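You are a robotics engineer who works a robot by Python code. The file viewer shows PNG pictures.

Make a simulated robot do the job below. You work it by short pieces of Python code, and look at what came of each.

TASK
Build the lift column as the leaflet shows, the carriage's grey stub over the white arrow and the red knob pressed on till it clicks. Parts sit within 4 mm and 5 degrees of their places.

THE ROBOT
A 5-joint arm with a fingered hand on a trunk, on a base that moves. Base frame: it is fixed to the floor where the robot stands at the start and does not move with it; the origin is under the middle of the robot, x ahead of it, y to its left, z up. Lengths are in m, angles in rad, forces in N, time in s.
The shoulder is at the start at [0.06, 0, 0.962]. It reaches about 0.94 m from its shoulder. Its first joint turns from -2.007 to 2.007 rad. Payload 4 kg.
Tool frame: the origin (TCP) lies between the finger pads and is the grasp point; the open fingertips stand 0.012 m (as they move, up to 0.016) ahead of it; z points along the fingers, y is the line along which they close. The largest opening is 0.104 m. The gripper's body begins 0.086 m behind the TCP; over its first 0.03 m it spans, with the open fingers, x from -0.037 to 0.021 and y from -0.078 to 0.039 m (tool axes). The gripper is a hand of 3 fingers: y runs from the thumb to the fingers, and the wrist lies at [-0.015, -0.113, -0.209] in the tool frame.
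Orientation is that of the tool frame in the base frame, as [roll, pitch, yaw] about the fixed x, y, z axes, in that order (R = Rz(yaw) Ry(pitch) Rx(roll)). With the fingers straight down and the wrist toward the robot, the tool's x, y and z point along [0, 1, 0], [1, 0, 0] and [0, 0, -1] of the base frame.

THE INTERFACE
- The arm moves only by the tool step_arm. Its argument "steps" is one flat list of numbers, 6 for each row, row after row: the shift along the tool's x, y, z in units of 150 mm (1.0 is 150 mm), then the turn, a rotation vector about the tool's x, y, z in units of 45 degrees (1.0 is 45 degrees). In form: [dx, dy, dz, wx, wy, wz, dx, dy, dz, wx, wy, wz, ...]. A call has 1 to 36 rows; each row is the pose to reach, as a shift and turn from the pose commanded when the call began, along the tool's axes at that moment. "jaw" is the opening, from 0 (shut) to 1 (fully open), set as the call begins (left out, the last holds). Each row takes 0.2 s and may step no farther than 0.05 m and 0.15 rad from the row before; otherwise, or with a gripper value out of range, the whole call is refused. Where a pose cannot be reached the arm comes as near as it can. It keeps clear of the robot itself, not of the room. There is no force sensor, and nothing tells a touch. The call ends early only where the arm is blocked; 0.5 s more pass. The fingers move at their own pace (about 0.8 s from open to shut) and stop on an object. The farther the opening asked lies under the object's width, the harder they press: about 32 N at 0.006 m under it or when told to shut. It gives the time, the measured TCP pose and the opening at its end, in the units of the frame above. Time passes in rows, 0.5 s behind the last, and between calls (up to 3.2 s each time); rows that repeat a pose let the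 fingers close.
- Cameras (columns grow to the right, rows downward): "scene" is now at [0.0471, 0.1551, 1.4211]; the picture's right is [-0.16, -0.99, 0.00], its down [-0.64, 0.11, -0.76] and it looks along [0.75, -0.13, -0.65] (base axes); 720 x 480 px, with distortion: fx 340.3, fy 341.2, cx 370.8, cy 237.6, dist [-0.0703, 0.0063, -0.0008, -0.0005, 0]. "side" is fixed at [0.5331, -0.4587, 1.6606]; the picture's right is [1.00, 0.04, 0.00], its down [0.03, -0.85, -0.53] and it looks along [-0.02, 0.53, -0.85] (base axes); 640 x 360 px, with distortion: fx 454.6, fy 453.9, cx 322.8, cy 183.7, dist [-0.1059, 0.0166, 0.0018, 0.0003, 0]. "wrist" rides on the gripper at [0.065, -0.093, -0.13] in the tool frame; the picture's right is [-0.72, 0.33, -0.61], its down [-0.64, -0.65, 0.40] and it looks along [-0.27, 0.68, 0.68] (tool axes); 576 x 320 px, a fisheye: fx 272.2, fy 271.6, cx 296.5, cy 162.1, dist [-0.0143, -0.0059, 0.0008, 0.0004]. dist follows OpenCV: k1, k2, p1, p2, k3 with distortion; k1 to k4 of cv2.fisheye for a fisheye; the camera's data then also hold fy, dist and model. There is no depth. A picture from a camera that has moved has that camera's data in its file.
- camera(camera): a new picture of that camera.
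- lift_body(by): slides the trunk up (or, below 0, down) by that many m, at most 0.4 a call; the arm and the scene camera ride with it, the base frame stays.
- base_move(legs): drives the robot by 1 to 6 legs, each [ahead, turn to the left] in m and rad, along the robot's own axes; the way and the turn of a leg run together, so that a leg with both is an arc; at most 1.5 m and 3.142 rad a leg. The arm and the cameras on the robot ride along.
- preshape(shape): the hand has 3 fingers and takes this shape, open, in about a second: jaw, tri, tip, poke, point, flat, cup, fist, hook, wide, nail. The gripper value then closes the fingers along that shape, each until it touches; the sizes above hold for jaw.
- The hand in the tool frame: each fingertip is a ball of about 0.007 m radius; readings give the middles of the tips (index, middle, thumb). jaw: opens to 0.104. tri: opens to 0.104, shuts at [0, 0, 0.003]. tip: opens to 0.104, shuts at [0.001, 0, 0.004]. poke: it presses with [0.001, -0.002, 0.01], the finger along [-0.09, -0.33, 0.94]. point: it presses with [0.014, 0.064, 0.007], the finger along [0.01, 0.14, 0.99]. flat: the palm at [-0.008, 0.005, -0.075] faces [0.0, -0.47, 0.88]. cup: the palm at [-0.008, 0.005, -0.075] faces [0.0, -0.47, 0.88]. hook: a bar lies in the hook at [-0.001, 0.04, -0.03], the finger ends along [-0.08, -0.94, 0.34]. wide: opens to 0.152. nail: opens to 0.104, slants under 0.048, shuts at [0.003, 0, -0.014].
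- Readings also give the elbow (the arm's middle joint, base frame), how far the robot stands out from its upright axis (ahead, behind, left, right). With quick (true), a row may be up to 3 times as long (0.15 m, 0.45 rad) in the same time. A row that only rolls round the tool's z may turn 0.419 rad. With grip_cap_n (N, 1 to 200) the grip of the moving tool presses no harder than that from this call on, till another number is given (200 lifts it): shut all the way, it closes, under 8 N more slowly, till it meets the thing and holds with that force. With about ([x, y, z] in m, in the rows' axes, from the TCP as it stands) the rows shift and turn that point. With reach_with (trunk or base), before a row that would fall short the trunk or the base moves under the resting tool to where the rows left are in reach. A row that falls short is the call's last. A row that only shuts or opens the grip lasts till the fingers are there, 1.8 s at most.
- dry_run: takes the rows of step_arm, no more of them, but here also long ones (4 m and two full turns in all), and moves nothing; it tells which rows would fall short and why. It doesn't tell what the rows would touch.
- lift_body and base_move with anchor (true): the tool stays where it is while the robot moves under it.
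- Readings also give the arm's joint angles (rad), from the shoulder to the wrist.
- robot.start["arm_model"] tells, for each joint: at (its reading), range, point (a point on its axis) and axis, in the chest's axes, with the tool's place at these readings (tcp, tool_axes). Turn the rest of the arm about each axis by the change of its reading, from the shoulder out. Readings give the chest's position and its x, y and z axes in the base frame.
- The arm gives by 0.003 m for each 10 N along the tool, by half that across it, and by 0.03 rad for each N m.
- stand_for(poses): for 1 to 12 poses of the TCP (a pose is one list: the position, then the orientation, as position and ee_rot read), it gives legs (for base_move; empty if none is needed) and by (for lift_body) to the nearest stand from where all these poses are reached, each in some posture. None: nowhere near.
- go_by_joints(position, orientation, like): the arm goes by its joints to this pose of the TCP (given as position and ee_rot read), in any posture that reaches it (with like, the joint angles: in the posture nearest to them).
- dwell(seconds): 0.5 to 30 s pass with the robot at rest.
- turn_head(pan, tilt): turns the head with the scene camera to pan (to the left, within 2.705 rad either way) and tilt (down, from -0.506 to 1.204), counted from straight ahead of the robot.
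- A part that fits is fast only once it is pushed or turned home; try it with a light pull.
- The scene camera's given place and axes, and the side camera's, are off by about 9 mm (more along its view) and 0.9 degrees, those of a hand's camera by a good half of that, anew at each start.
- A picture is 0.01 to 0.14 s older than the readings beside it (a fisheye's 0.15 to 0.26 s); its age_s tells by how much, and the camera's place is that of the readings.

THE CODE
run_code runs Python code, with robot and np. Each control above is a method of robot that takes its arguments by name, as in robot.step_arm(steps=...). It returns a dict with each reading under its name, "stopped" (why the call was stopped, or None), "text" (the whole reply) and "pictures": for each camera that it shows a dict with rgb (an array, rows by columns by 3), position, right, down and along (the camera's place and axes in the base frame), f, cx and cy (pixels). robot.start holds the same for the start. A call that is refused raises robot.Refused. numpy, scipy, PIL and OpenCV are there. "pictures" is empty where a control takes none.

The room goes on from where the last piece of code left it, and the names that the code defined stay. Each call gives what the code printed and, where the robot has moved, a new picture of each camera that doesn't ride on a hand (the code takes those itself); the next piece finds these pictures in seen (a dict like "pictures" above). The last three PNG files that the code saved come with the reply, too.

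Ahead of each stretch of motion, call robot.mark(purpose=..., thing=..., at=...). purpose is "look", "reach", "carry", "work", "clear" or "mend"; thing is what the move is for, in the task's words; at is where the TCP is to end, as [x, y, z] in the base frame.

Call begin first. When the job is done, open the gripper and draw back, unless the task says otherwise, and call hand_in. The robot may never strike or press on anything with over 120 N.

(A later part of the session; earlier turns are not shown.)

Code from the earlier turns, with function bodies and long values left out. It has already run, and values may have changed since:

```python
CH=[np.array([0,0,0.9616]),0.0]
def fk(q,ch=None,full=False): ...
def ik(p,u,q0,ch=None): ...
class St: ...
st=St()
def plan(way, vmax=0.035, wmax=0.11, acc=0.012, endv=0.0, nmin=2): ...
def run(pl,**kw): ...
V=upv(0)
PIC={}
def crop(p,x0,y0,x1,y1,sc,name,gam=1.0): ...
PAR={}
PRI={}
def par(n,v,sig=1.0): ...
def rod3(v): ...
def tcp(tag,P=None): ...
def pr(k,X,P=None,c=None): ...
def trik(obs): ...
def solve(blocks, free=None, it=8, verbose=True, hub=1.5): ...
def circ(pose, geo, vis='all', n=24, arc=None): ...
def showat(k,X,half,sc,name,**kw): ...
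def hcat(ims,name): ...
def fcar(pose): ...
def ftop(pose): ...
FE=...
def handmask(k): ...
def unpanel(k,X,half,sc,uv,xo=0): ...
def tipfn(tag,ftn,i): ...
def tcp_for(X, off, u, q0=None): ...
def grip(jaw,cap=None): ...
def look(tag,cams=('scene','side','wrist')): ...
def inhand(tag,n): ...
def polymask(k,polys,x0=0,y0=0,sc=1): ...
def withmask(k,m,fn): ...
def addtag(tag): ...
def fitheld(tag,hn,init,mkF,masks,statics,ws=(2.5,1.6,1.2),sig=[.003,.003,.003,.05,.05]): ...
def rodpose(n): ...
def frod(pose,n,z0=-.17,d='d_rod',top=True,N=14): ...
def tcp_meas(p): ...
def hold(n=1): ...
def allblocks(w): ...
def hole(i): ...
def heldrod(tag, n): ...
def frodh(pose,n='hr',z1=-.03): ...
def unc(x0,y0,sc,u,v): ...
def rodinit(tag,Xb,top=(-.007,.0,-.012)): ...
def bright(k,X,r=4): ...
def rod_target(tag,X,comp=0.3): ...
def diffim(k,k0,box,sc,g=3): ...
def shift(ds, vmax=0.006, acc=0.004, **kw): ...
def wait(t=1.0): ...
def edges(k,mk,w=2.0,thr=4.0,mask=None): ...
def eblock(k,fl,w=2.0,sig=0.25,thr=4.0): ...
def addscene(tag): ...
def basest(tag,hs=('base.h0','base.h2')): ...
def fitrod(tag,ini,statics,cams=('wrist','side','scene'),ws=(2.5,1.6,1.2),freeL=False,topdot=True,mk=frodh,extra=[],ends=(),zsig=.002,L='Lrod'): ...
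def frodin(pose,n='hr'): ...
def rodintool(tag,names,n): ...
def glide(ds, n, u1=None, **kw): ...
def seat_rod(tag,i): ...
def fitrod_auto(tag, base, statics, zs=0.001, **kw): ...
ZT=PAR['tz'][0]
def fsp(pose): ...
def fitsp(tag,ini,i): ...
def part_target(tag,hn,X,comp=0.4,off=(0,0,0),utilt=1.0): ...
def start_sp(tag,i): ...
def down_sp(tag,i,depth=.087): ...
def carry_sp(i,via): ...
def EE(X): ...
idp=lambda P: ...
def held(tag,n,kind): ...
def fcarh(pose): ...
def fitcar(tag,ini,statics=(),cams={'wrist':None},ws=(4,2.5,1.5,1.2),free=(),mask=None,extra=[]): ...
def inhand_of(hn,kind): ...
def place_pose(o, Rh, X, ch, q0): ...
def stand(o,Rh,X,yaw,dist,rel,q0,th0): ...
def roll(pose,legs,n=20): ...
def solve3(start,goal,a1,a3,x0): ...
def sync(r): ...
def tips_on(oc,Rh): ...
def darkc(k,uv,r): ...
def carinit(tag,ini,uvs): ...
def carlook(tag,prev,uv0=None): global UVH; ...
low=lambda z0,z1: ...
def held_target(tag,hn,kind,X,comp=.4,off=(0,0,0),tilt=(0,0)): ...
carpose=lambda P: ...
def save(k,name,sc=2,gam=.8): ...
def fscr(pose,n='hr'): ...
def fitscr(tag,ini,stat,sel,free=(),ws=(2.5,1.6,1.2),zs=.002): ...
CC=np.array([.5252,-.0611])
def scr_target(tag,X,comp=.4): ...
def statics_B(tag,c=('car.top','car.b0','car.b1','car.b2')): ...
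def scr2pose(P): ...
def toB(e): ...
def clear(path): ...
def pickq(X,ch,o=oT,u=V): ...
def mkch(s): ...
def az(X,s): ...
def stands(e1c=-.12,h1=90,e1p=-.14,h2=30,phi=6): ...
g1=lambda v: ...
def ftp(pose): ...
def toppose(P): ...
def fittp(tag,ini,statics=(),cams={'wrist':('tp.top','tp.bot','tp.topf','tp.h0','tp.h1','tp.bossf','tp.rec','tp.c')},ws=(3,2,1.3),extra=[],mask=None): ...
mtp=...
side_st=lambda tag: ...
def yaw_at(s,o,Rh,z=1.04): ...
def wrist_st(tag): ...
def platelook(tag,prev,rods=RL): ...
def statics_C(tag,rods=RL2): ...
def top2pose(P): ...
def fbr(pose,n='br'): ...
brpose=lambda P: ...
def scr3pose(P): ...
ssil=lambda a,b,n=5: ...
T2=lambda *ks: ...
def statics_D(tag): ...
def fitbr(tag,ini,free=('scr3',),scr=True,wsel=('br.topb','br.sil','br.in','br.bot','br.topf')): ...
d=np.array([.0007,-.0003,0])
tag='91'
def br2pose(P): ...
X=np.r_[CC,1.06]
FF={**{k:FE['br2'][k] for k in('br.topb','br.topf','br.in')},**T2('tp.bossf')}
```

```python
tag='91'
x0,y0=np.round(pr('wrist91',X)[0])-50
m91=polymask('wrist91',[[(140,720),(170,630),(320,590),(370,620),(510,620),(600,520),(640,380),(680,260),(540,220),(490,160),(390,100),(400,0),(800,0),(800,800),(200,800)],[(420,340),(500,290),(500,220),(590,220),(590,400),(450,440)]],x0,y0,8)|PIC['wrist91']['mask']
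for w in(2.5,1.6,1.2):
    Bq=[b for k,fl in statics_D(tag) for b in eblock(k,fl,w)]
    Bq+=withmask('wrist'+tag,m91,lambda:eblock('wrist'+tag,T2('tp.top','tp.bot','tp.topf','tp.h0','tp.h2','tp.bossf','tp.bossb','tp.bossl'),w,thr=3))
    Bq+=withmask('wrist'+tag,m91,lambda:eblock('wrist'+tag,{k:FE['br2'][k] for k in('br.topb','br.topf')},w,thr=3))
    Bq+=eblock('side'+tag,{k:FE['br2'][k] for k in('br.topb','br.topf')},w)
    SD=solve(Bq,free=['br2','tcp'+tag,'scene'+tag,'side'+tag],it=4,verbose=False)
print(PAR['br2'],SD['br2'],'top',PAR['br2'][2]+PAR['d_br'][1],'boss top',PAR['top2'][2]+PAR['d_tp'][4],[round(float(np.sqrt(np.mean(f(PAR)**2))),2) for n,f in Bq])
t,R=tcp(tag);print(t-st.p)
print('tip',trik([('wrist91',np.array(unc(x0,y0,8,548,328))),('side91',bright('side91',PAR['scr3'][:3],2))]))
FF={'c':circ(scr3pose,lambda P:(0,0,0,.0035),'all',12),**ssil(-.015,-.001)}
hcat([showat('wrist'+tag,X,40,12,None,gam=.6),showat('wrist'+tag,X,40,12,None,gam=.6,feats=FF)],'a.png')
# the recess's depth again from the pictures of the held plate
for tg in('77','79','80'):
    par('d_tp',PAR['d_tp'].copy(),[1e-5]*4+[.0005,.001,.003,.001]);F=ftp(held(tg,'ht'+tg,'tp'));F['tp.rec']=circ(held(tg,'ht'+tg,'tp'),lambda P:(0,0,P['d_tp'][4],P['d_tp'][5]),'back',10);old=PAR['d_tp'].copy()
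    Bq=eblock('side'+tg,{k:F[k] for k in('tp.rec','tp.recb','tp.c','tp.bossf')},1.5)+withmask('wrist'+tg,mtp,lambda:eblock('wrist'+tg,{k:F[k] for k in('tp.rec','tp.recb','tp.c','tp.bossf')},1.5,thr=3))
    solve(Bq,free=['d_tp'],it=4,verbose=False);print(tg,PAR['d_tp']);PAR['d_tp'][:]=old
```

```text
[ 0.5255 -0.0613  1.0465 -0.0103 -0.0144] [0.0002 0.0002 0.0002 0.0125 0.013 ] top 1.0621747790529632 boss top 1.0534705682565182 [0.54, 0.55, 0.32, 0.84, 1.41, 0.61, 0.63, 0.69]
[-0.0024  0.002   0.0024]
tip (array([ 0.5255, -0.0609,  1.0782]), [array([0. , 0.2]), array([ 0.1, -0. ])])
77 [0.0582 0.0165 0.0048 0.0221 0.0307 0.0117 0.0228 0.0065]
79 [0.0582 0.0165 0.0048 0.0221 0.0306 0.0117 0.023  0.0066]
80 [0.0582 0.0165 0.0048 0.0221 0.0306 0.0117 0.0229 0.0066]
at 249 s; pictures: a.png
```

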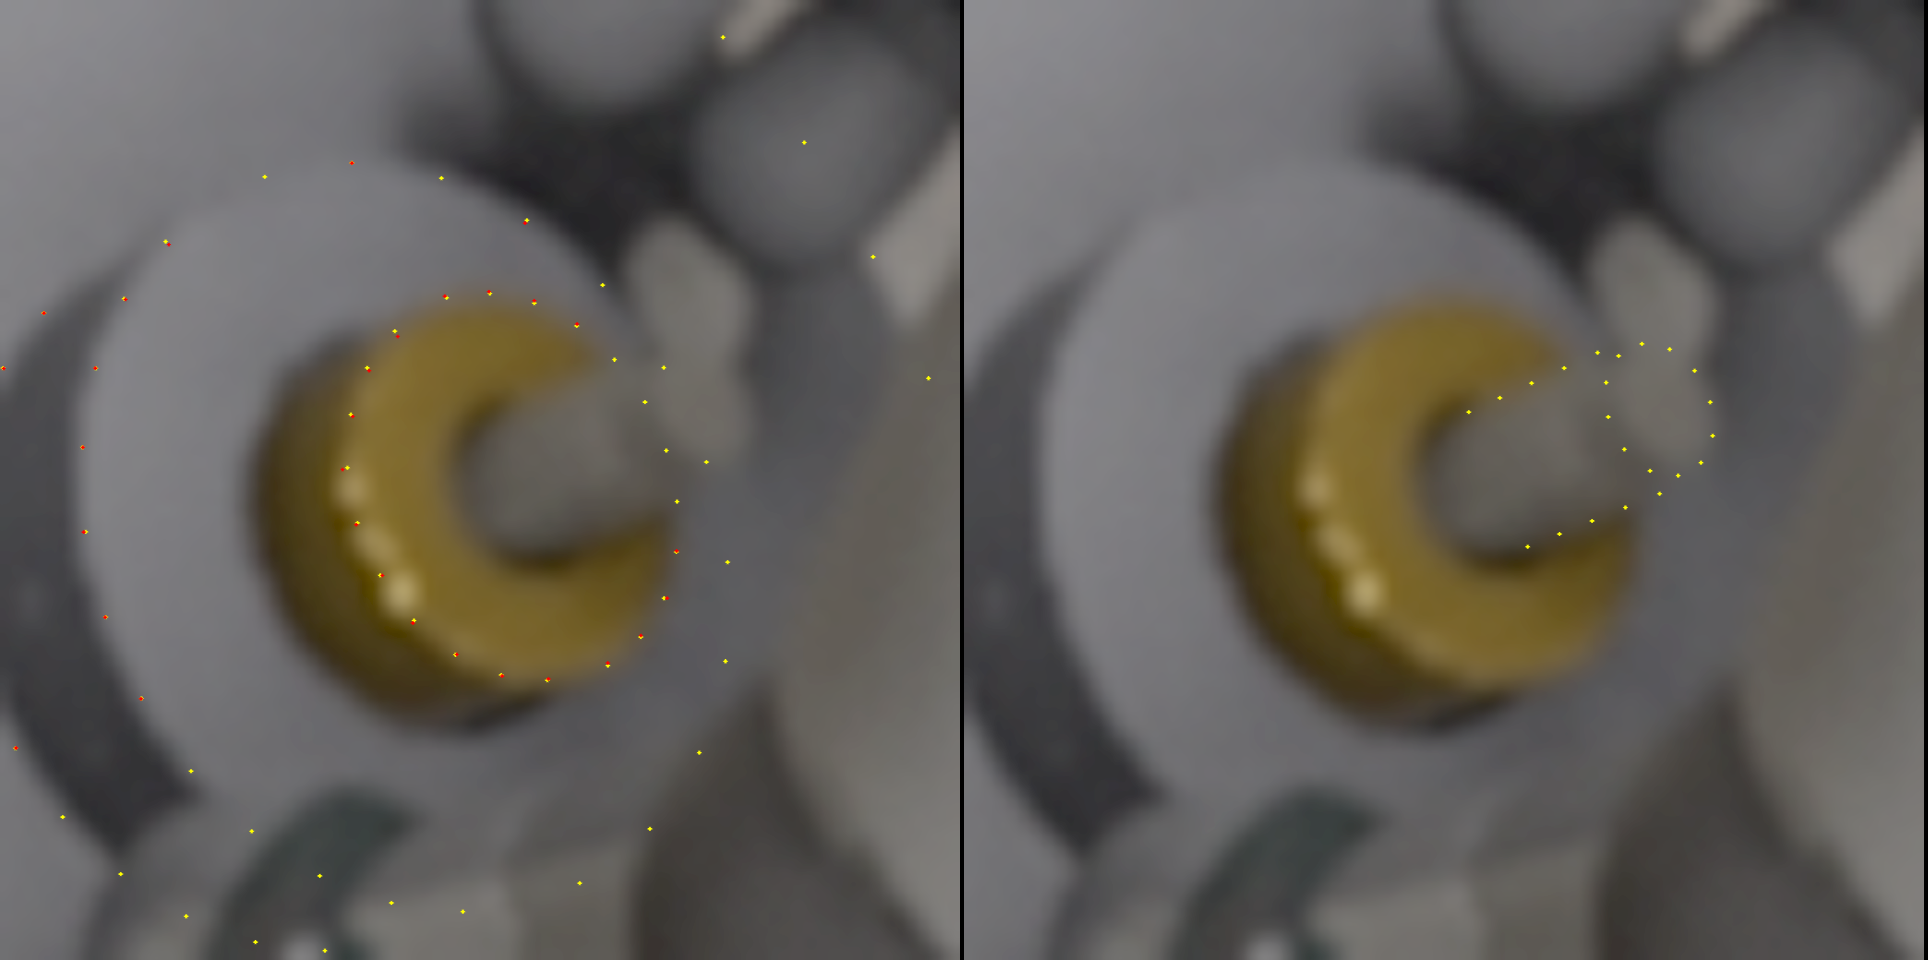

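```python
XK=np.r_[PAR['knob'],ZT];oK=np.array([-.0028,-.0005,.0135])
OFFT=np.array([-.002,.003,.0013])
qg,g,Rg,e=pickq(XK-OFFT,CH,o=oK);print(qg,g)
LA=np.array([.673,-.03,ZT]);ld=np.array([.147,.385,0]);ld/=np.linalg.norm(ld);lu=np.array([.141,-.056,.263]);ln=np.cross(ld,lu);ln/=np.linalg.norm(ln);ln*=-np.sign(ln[0]);print(ln)
hp=np.array([[.006,.031,.004],[-.011,.031,.004],[.013,.05,-.03],[-.022,.05,-.03],[.02,.062,-.07],[-.028,.062,-.07],[-.028,.04,-.11]])
u0=V
way=[(st.p+[0,0,.022],u0),(st.p+[.001,.006,.048],u0),(np.array([.556,.0,1.112]),V),(np.array([.615,.07,1.06]),V),(np.r_[g[:2]+[-.003,.003],.91],V),(g+[0,0,.035],V)]
pl=plan(way,vmax=.036,acc=.008);print(len(pl))
for q,P,R in pl+[(qg,)+fk(qg)]:
    js=fk(q,None,True)[2];seg_=np.vstack([np.linspace(js[2],js[3],40),np.linspace(js[3],P,30)]);d=np.hypot(np.maximum(np.linalg.norm(seg_[:,:2]-CC,axis=1)-.058,0),np.maximum(np.abs(seg_[:,2]-1.031)-.009,0))
    dc=np.hypot(np.maximum(np.linalg.norm(seg_[:,:2]-CC,axis=1)-.06,0),np.maximum(np.abs(seg_[:,2]-.908)-.015,0))
    print(np.round(P,3),'plate',d.min().round(3),'carriage',dc.min().round(3),'leaflet',(((P+(R@hp.T).T)-LA)@ln).min().round(3))
js=fk(ik(PIC['wrist85']['cmd'][0],V,qg)[0],None,True)[2];print(js[3])
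ex=js[3];hcat([showat('side85',ex,50,9,None,feats={'w':circ(lambda P:(ex,np.eye(3)),lambda P:(0,0,0,.035),'all',24)}),showat('wrist84',XK+[0,0,.008],35,12,None,feats={},gam=.6)],'a.png')
```

```text
[0.2053 0.8909 1.2675 0.3373 0.    ] [0.6583 0.0799 0.7718]
[-0.8092  0.309   0.4996]
18
[ 0.528 -0.06   1.071] plate 0.031 carriage 0.148 leaflet 0.233
[ 0.528 -0.06   1.087] plate 0.047 carriage 0.164 leaflet 0.241
[ 0.529 -0.055  1.111] plate 0.071 carriage 0.188 leaflet 0.254
[ 0.541 -0.027  1.112] plate 0.072 carriage 0.189 leaflet 0.253
[0.559 0.004 1.112] plate 0.073 carriage 0.189 leaflet 0.247
[0.578 0.032 1.102] plate 0.079 carriage 0.185 leaflet 0.235
[0.598 0.055 1.084] plate 0.09 carriage 0.178 leaflet 0.217
[0.616 0.07  1.058] plate 0.102 carriage 0.168 leaflet 0.194
[0.63  0.076 1.026] plate 0.103 carriage 0.153 leaflet 0.168
[0.641 0.079 0.992] plate 0.1 carriage 0.14 leaflet 0.144
[0.649 0.082 0.958] plate 0.096 carriage 0.133 leaflet 0.121
[0.654 0.083 0.923] plate 0.089 carriage 0.124 leaflet 0.099
[0.656 0.083 0.89 ] plate 0.082 carriage 0.113 leaflet 0.081
[0.657 0.082 0.862] plate 0.076 carriage 0.104 leaflet 0.066
[0.658 0.082 0.84 ] plate 0.071 carriage 0.097 leaflet 0.055
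[0.658 0.081 0.823] plate 0.069 carriage 0.092 leaflet 0.046
[0.658 0.08  0.812] plate 0.069 carriage 0.088 leaflet 0.04
[0.658 0.08  0.807] plate 0.068 carriage 0.086 leaflet 0.037
[0.658 0.08  0.772] plate 0.073 carriage 0.078 leaflet 0.02
[0.5013 0.0985 0.9826]
at 249 s; pictures: a.png
```

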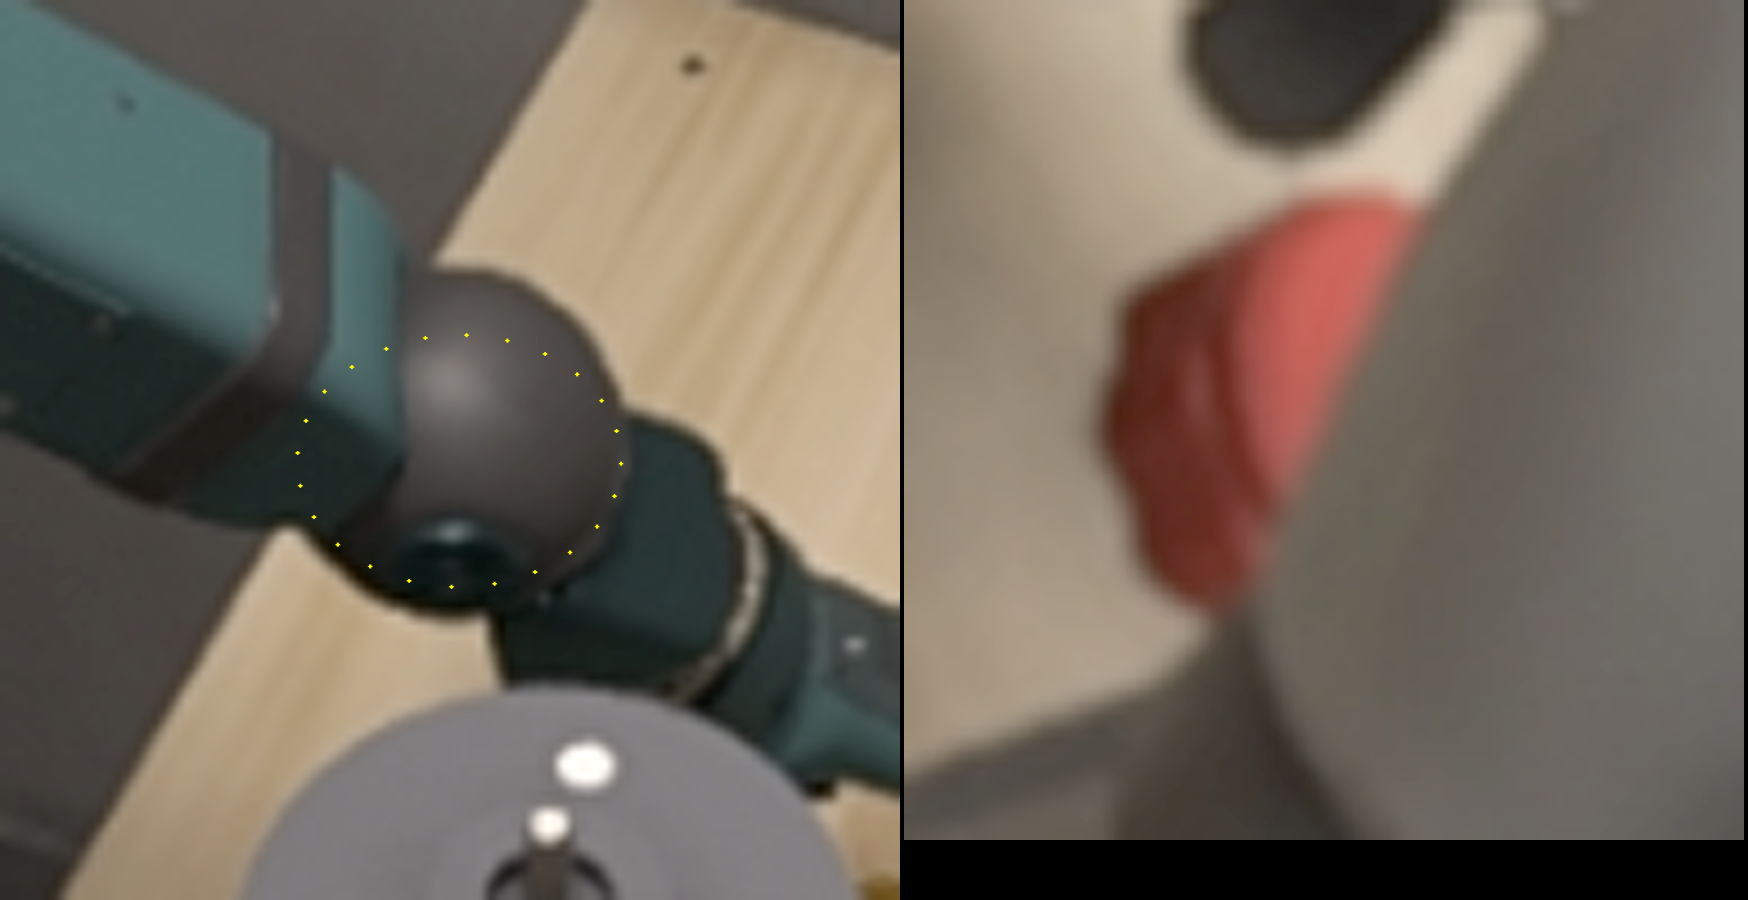

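```python
robot.mark(purpose='reach',thing='red knob',at=[float(x) for x in g])
run(pl,jaw=.5);wait(.5)
look(92);addscene('92');tag='92';PRI['scene'+tag][1][:]=.002;PAR['scene'+tag][:]=PAR['scene91']
X=XK+[0,0,.01]
hcat([showat('wrist'+tag,X,60,8,None,feats=FE['knob'],gam=.7),showat('side'+tag,X,25,16,None,feats=FE['knob'])],'a.png')
```

```text
t 253.1 stopped None cmd [0.6583 0.0799 0.8068] read-cmd [-0.0022  0.0026  0.0015] fk-cmd [-0.003   0.0025  0.0016]
   rot read-cmd [ 0.005   0.0036 -0.0021] fk-cmd [ 0.003   0.0062 -0.0007] w 0.0517 chest [-0.1172, 0.0554, 0.9622] [-0.1167, 0.0541, 0.205]
   tips [[0.0061, 0.033, 0.0035], [-0.0115, 0.0326, 0.0029], [0.0003, -0.0341, 0.0031]]
at 254 s; pictures: scene, side, a.png
```

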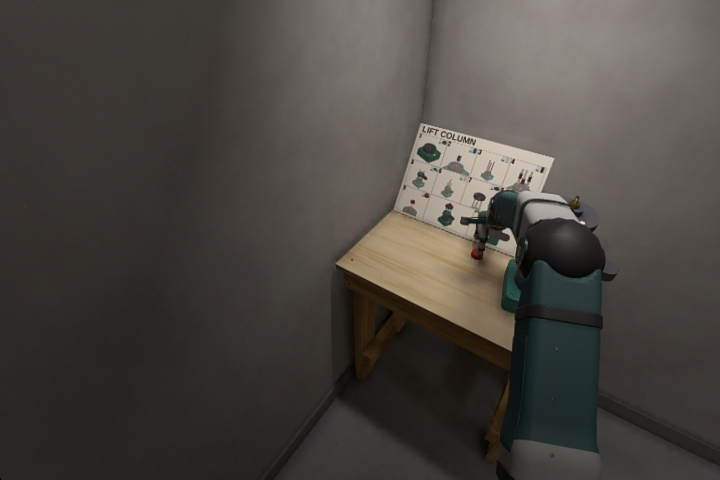

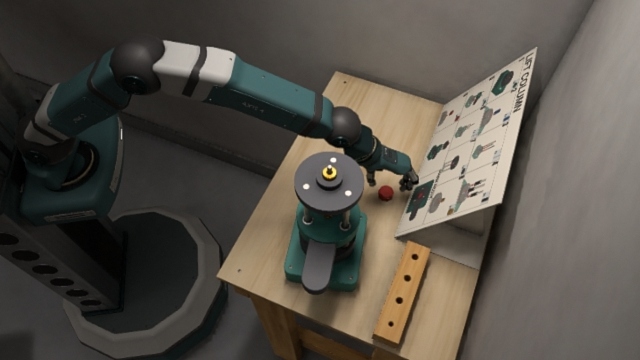

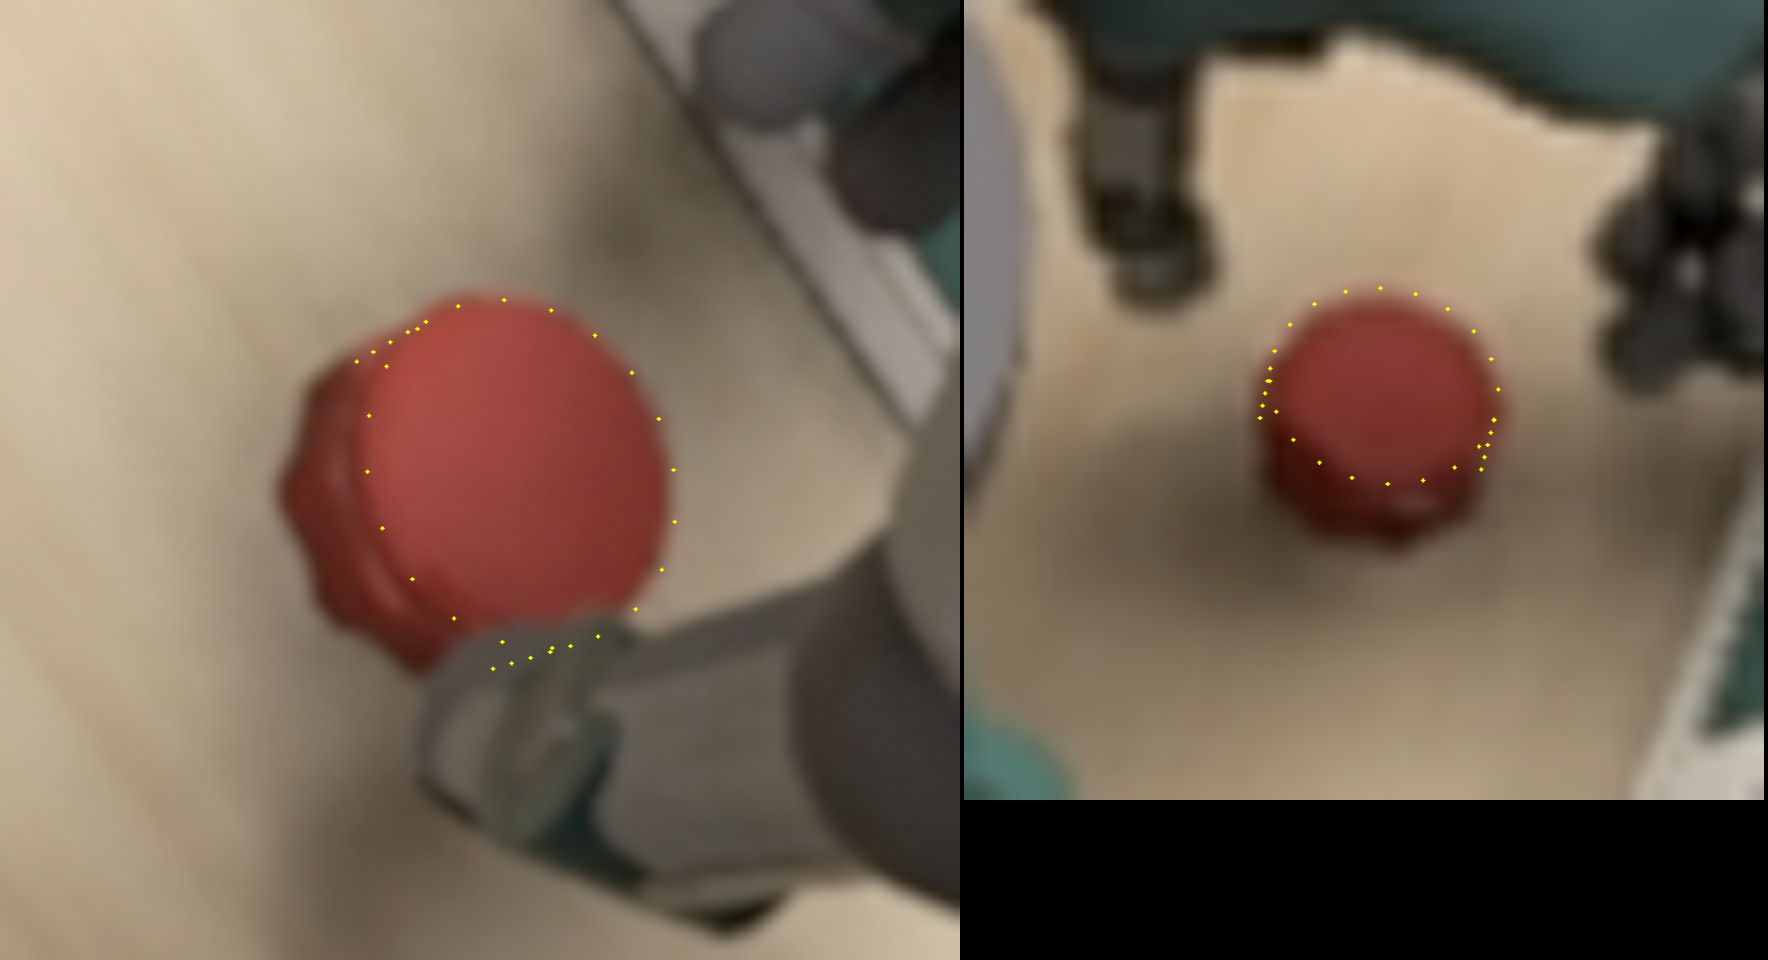

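```python
par('d_kn',[.0165,.0175,.0172],[.001,.003,.002])
def fkn(pose,n='kn'):
    d=lambda P:P['d_kn']
    return {n+'.topb':circ(pose,lambda P:(0,0,d(P)[1]-.0003,d(P)[0]),'back',16),n+'.topf':circ(pose,lambda P:(0,0,d(P)[1]-.0003,d(P)[0]),'front',14),
            n+'.bot':circ(pose,lambda P:(0,0,.0003,d(P)[2]),'front',20)}
knpose=lambda P:(np.r_[P['knob'],ZT],np.eye(3));FK=fkn(knpose);par('knob',PAR['knob'].copy(),.001)
x0,y0=np.round(pr('wrist92',XK+[0,0,.01])[0])-60
m92=polymask('wrist92',[[(410,760),(430,670),(490,620),(610,600),(660,625),(880,520),(960,340),(960,960),(700,950)]],x0,y0,8)
for w in(2.5,1.6,1.2):
    Bq=withmask('wrist92',m92,lambda:eblock('wrist92',FK,w,thr=3))
    for k in('side92','side78','scene78','side73','wrist72','wrist68'): Bq+=eblock(k,{a:FK[a] for a in('kn.topb','kn.topf')},w)
    SD=solve(Bq,free=['tcp92','knob','d_kn'],it=4,verbose=False)
t,R=tcp('92');XK=np.r_[PAR['knob'],ZT];print(PAR['knob'],PAR['d_kn'],SD['d_kn'],PAR['tcp92'],'tcp-cmd',t-st.p,'knob in tool',R.T@(XK-t),R.T@[0,0,1],[round(float(np.sqrt(np.mean(f(PAR)**2))),2) for n,f in Bq])
hcat([showat('wrist92',XK+[0,0,.01],32,14,None,gam=.7),showat('scene78',XK+[0,0,.01],10,26,None),showat('side78',XK+[0,0,.01],11,24,None)],'a.png')
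# the leaflet's last panels
crop(PIC['scene78']['avg'].astype(np.uint8),392,160,545,255,11,'b.png')
```

```text
[0.6569 0.0807] [0.0162 0.0177 0.017 ] [0.0001 0.0003 0.0002] [ 0.0013  0.0001 -0.001   0.0005  0.001   0.    ] tcp-cmd [-0.0015  0.0028  0.0011] knob in tool [-0.0021  0.0004  0.0483] [ 0.0038 -0.0064 -1.    ] [1.62, 1.03, 0.97, 0.86, 1.01, 0.91, 1.35]
at 254 s; pictures: a.png, b.png
```

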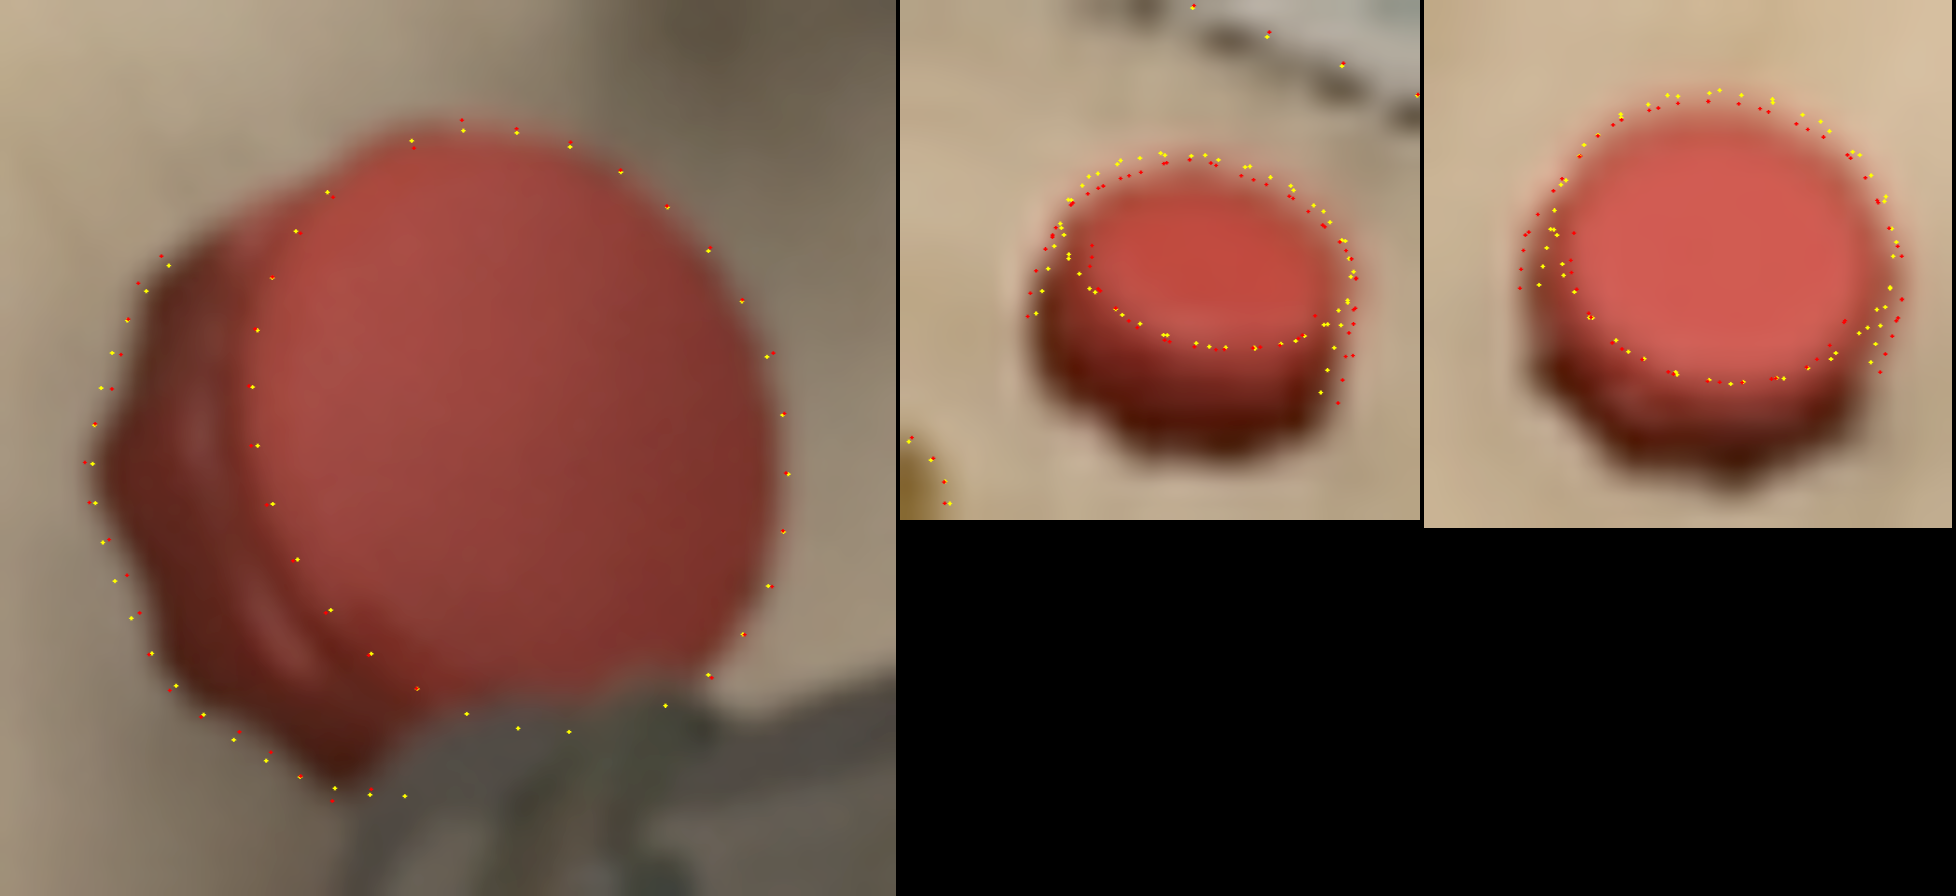

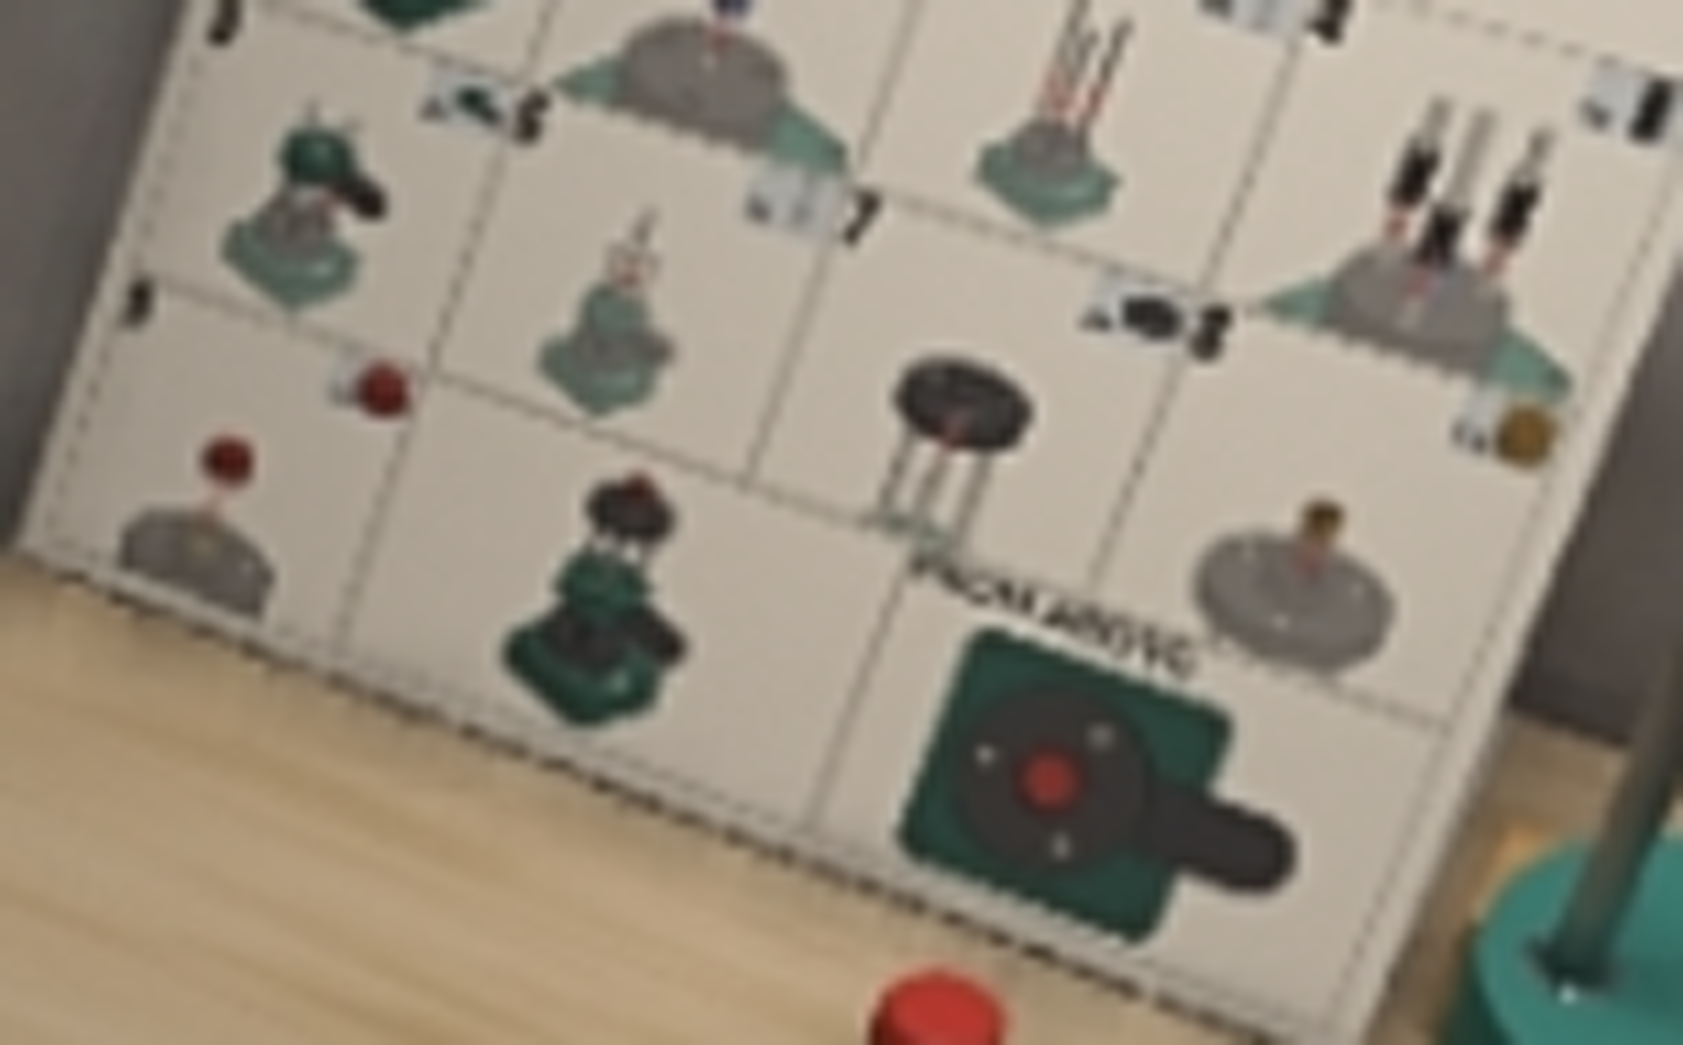

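```python
d=R@np.array([.0008,.0002,0]);d[2]=-.0353
glide([d],6,jaw=.45);wait(.5)
look(93);addscene('93');tag='93'
par('hk93',[-.0028,-.0005,.0127,0,0]);F=fkn(inhand('93','hk93'))
X=XK+[0,0,.01];print(np.round(pr('wrist93',X)[0])-55)
hcat([showat('wrist'+tag,X,55,8,None,feats=F,gam=.7),showat('side'+tag,X,25,16,None,feats=F)],'a.png')
```

```text
t 255.2 stopped None cmd [0.6585 0.0807 0.7715] read-cmd [-0.0025  0.0044  0.0022] fk-cmd [-0.0026  0.0025  0.0017]
   rot read-cmd [ 0.005   0.0036 -0.0012] fk-cmd [ 0.0042  0.0072 -0.0024] w 0.046 chest [-0.1172, 0.0555, 0.9622] [-0.1167, 0.0541, 0.205]
   tips [[0.0055, 0.0302, 0.0042], [-0.0106, 0.0295, 0.0042], [0.0, -0.0312, 0.0033]]
[237. 159.]
at 256 s; pictures: scene, side, a.png
```

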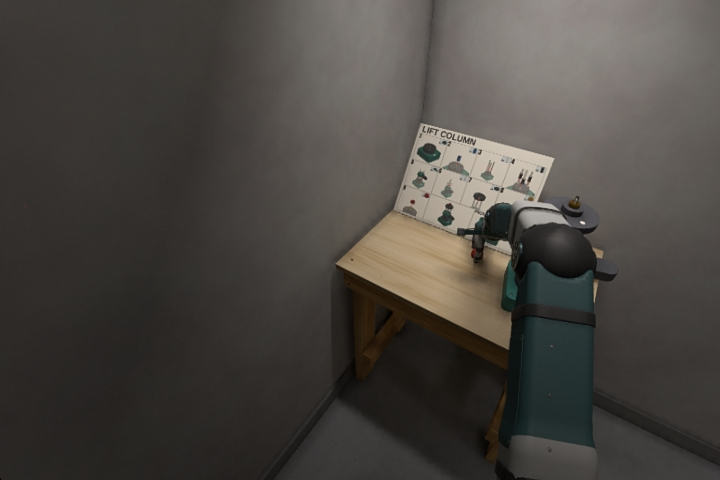

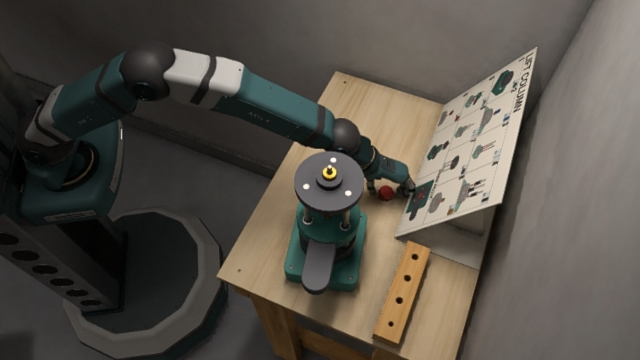

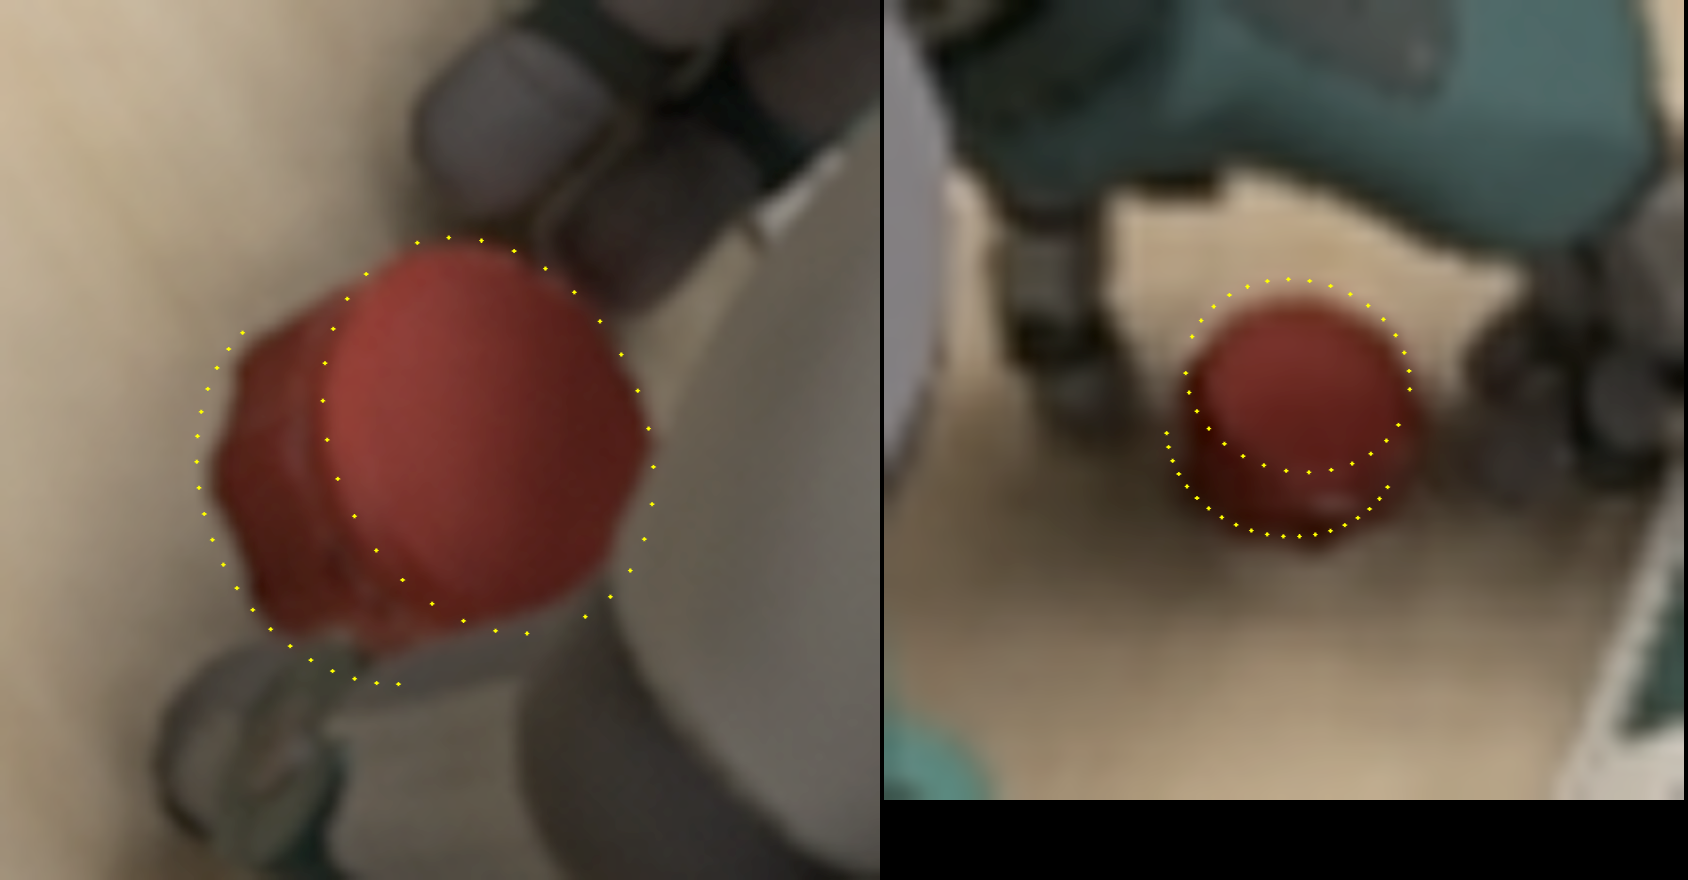

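```python
grip(0,28)
robot.mark(purpose='carry',thing='red knob',at=[.528,-.060,1.088])
glide([[-.001,0,.03]],4);wait(.5)
look(94);addscene('94');tag='94'
par('hk94',[-.003,-.0005,.0127,0,0]);F=fkn(inhand('94','hk94'));X=inhand('94','hk94')(PAR)[0]+[0,0,.01]
print(np.round(pr('wrist94',X)[0])-55)
hcat([showat('wrist'+tag,X,55,8,None,feats=F,gam=.7),showat('side'+tag,X,25,16,None,feats=F)],'a.png')
```

```text
t 257.2 stopped None cmd [0.6585 0.0807 0.7715] read-cmd [-0.0025  0.0045  0.0022] fk-cmd [-0.0026  0.0025  0.0017]
   rot read-cmd [ 0.005   0.0036 -0.0012] fk-cmd [ 0.0042  0.0072 -0.0024] w 0.0271 chest [-0.1172, 0.0555, 0.9622] [-0.1167, 0.0541, 0.205]
   tips [[0.006, 0.0177, 0.0039], [-0.0123, 0.0204, 0.0031], [-0.0004, -0.0224, 0.0022]]
t 258.4 stopped None cmd [0.6575 0.0807 0.8015] read-cmd [-0.001   0.0029  0.004 ] fk-cmd [-0.001   0.0025  0.0024]
   rot read-cmd [ 0.005   0.0016 -0.0032] fk-cmd [ 0.0042  0.0042 -0.0024] w 0.0266 chest [-0.1172, 0.0555, 0.9622] [-0.1167, 0.0541, 0.205]
   tips [[0.006, 0.0177, 0.0039], [-0.0108, 0.0213, 0.0035], [0.0001, -0.0213, 0.0028]]
[236. 161.]
at 259 s; pictures: scene, side, a.png
```

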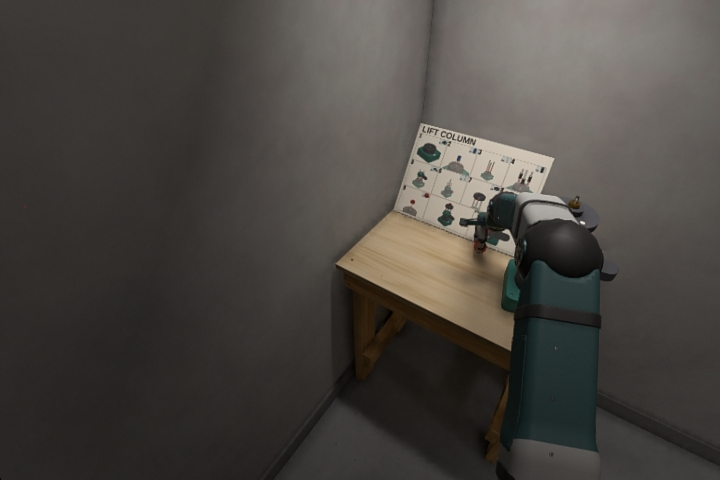

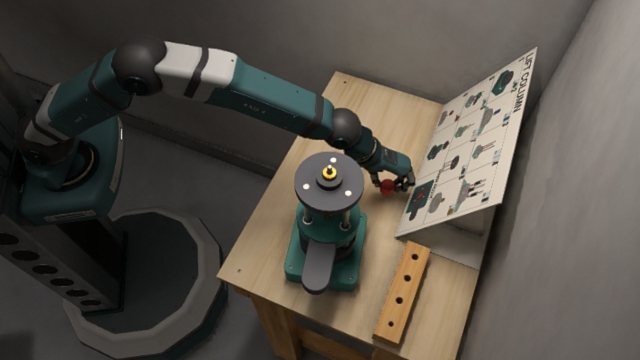

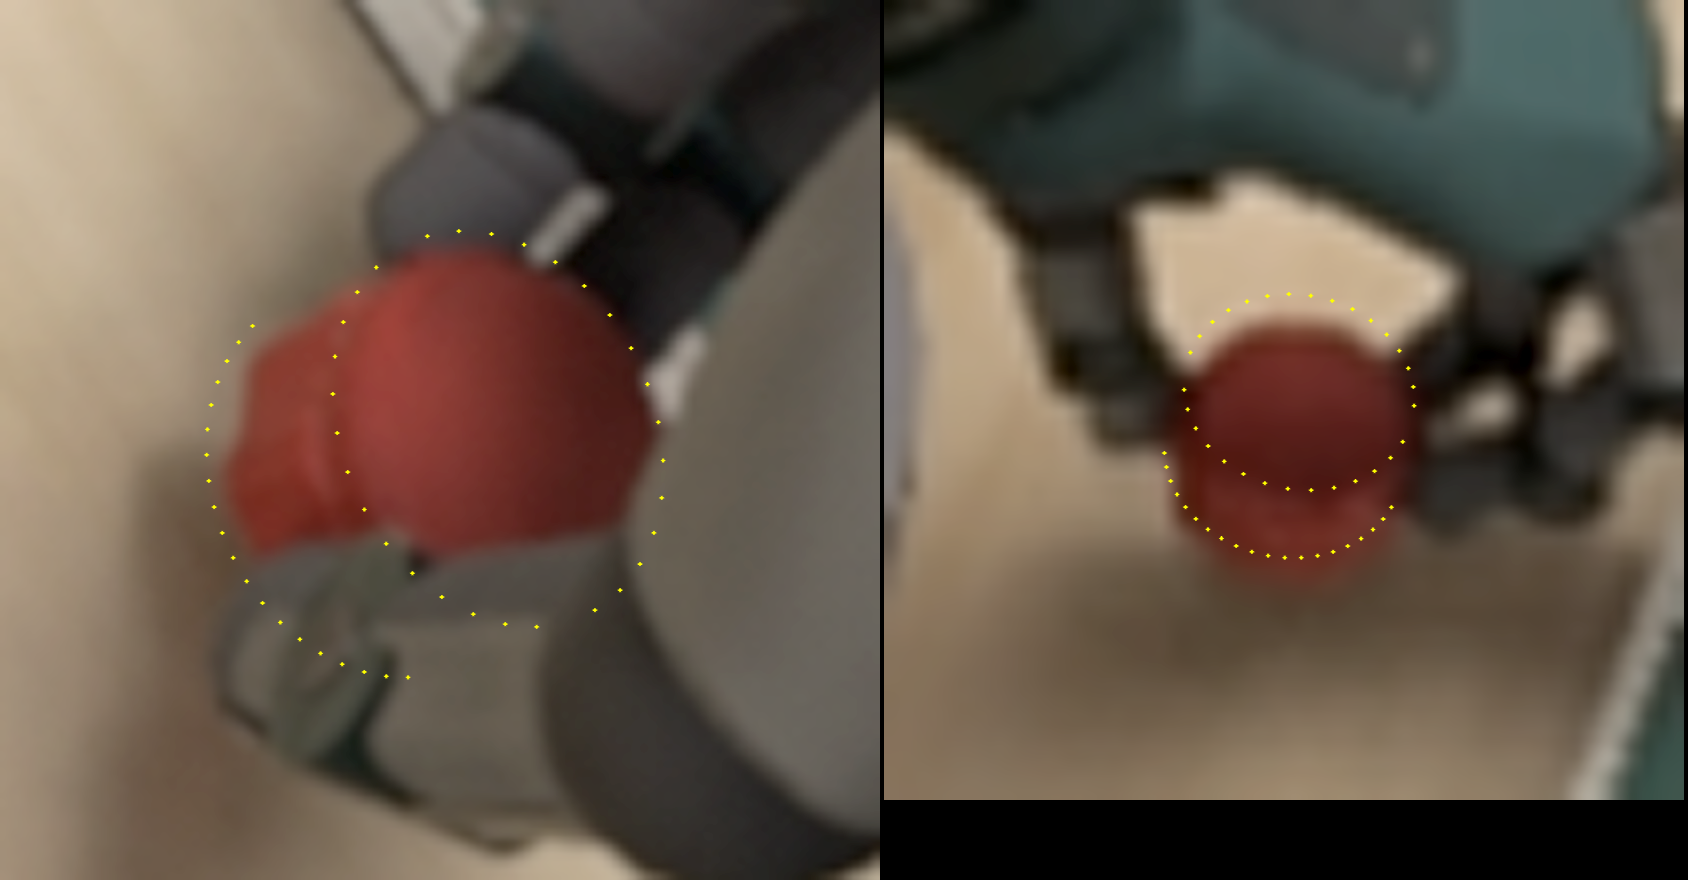

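```python
PAR['hk94'][:]=[-.0042,-.0011,.0132,0,0]
TIP=np.array([.5254,-.0610,1.078]);OFFC=np.array([-.0012,.0018,.0027])
p=tcp_for(TIP+[0,0,.009]-OFFC,PAR['hk94'][:3],V,q0=np.array([.43,.3,1.3,.9,0]));print(p)
way=[(st.p+[-.003,.002,.09],V),(np.array([.625,.072,1.04]),V),(np.array([.575,.012,1.115]),V),(p+[.009,.014,.013],V),(p,V)]
pl=plan(way,vmax=.034,acc=.007);print(len(pl))
for q,P,R in pl:
    js=fk(q,None,True)[2];seg_=np.vstack([np.linspace(js[2],js[3],40),np.linspace(js[3],P,30)]);d=np.hypot(np.maximum(np.linalg.norm(seg_[:,:2]-CC,axis=1)-.058,0),np.maximum(np.abs(seg_[:,2]-1.031)-.009,0))
    print(np.round(P,3),d.min().round(3),end=' | ')
run(pl);wait(.5)
look(95);addscene('95');tag='95';PRI['scene'+tag][1][:]=.002;PAR['scene'+tag][:]=PAR['scene87']
par('hk95',PAR['hk94']);F=fkn(inhand('95','hk95'));X=TIP+[0,0,.008]
FF={**F,**T2('tp.bossf','tp.h0','tp.h2'),'b':FE['br2']['br.topf']}
hcat([showat('wrist'+tag,X,60,6,None,feats=FF,gam=.7),showat('scene'+tag,X,22,14,None,feats=FF),showat('side'+tag,X,22,14,None,feats=FF)],'a.png')
```

```text
[ 0.5287 -0.059   1.0975]
19
[0.658 0.081 0.808] 0.069 | [0.657 0.082 0.821] 0.07 | [0.657 0.082 0.84 ] 0.072 | [0.656 0.083 0.867] 0.077 | [0.654 0.083 0.898] 0.083 | [0.651 0.082 0.93 ] 0.089 | [0.646 0.08  0.961] 0.094 | [0.639 0.078 0.992] 0.098 | [0.631 0.075 1.022] 0.101 | [0.621 0.069 1.051] 0.101 | [0.609 0.057 1.078] 0.094 | [0.595 0.039 1.1  ] 0.088 | [0.579 0.017 1.114] 0.083 | [ 0.563 -0.006  1.115] 0.075 | [ 0.551 -0.025  1.113] 0.073 | [ 0.541 -0.04   1.111] 0.071 | [ 0.534 -0.051  1.107] 0.067 | [ 0.53  -0.056  1.101] 0.061 | [ 0.529 -0.059  1.097] 0.057 | t 263.3 stopped None cmd [ 0.5287 -0.059   1.0975] read-cmd [-0.0013  0.0011  0.0024] fk-cmd [-0.0001  0.0007  0.0029]
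   rot read-cmd [ 0.003   0.004  -0.0035] fk-cmd [ 0.0025  0.0027 -0.0015] w 0.026 chest [-0.1171, 0.0554, 0.9622] [-0.1167, 0.0541, 0.205]
   tips [[0.006, 0.0177, 0.0039], [-0.0108, 0.0213, 0.0035], [0.001, -0.0221, 0.0029]]
at 264 s; pictures: scene, side, a.png
```

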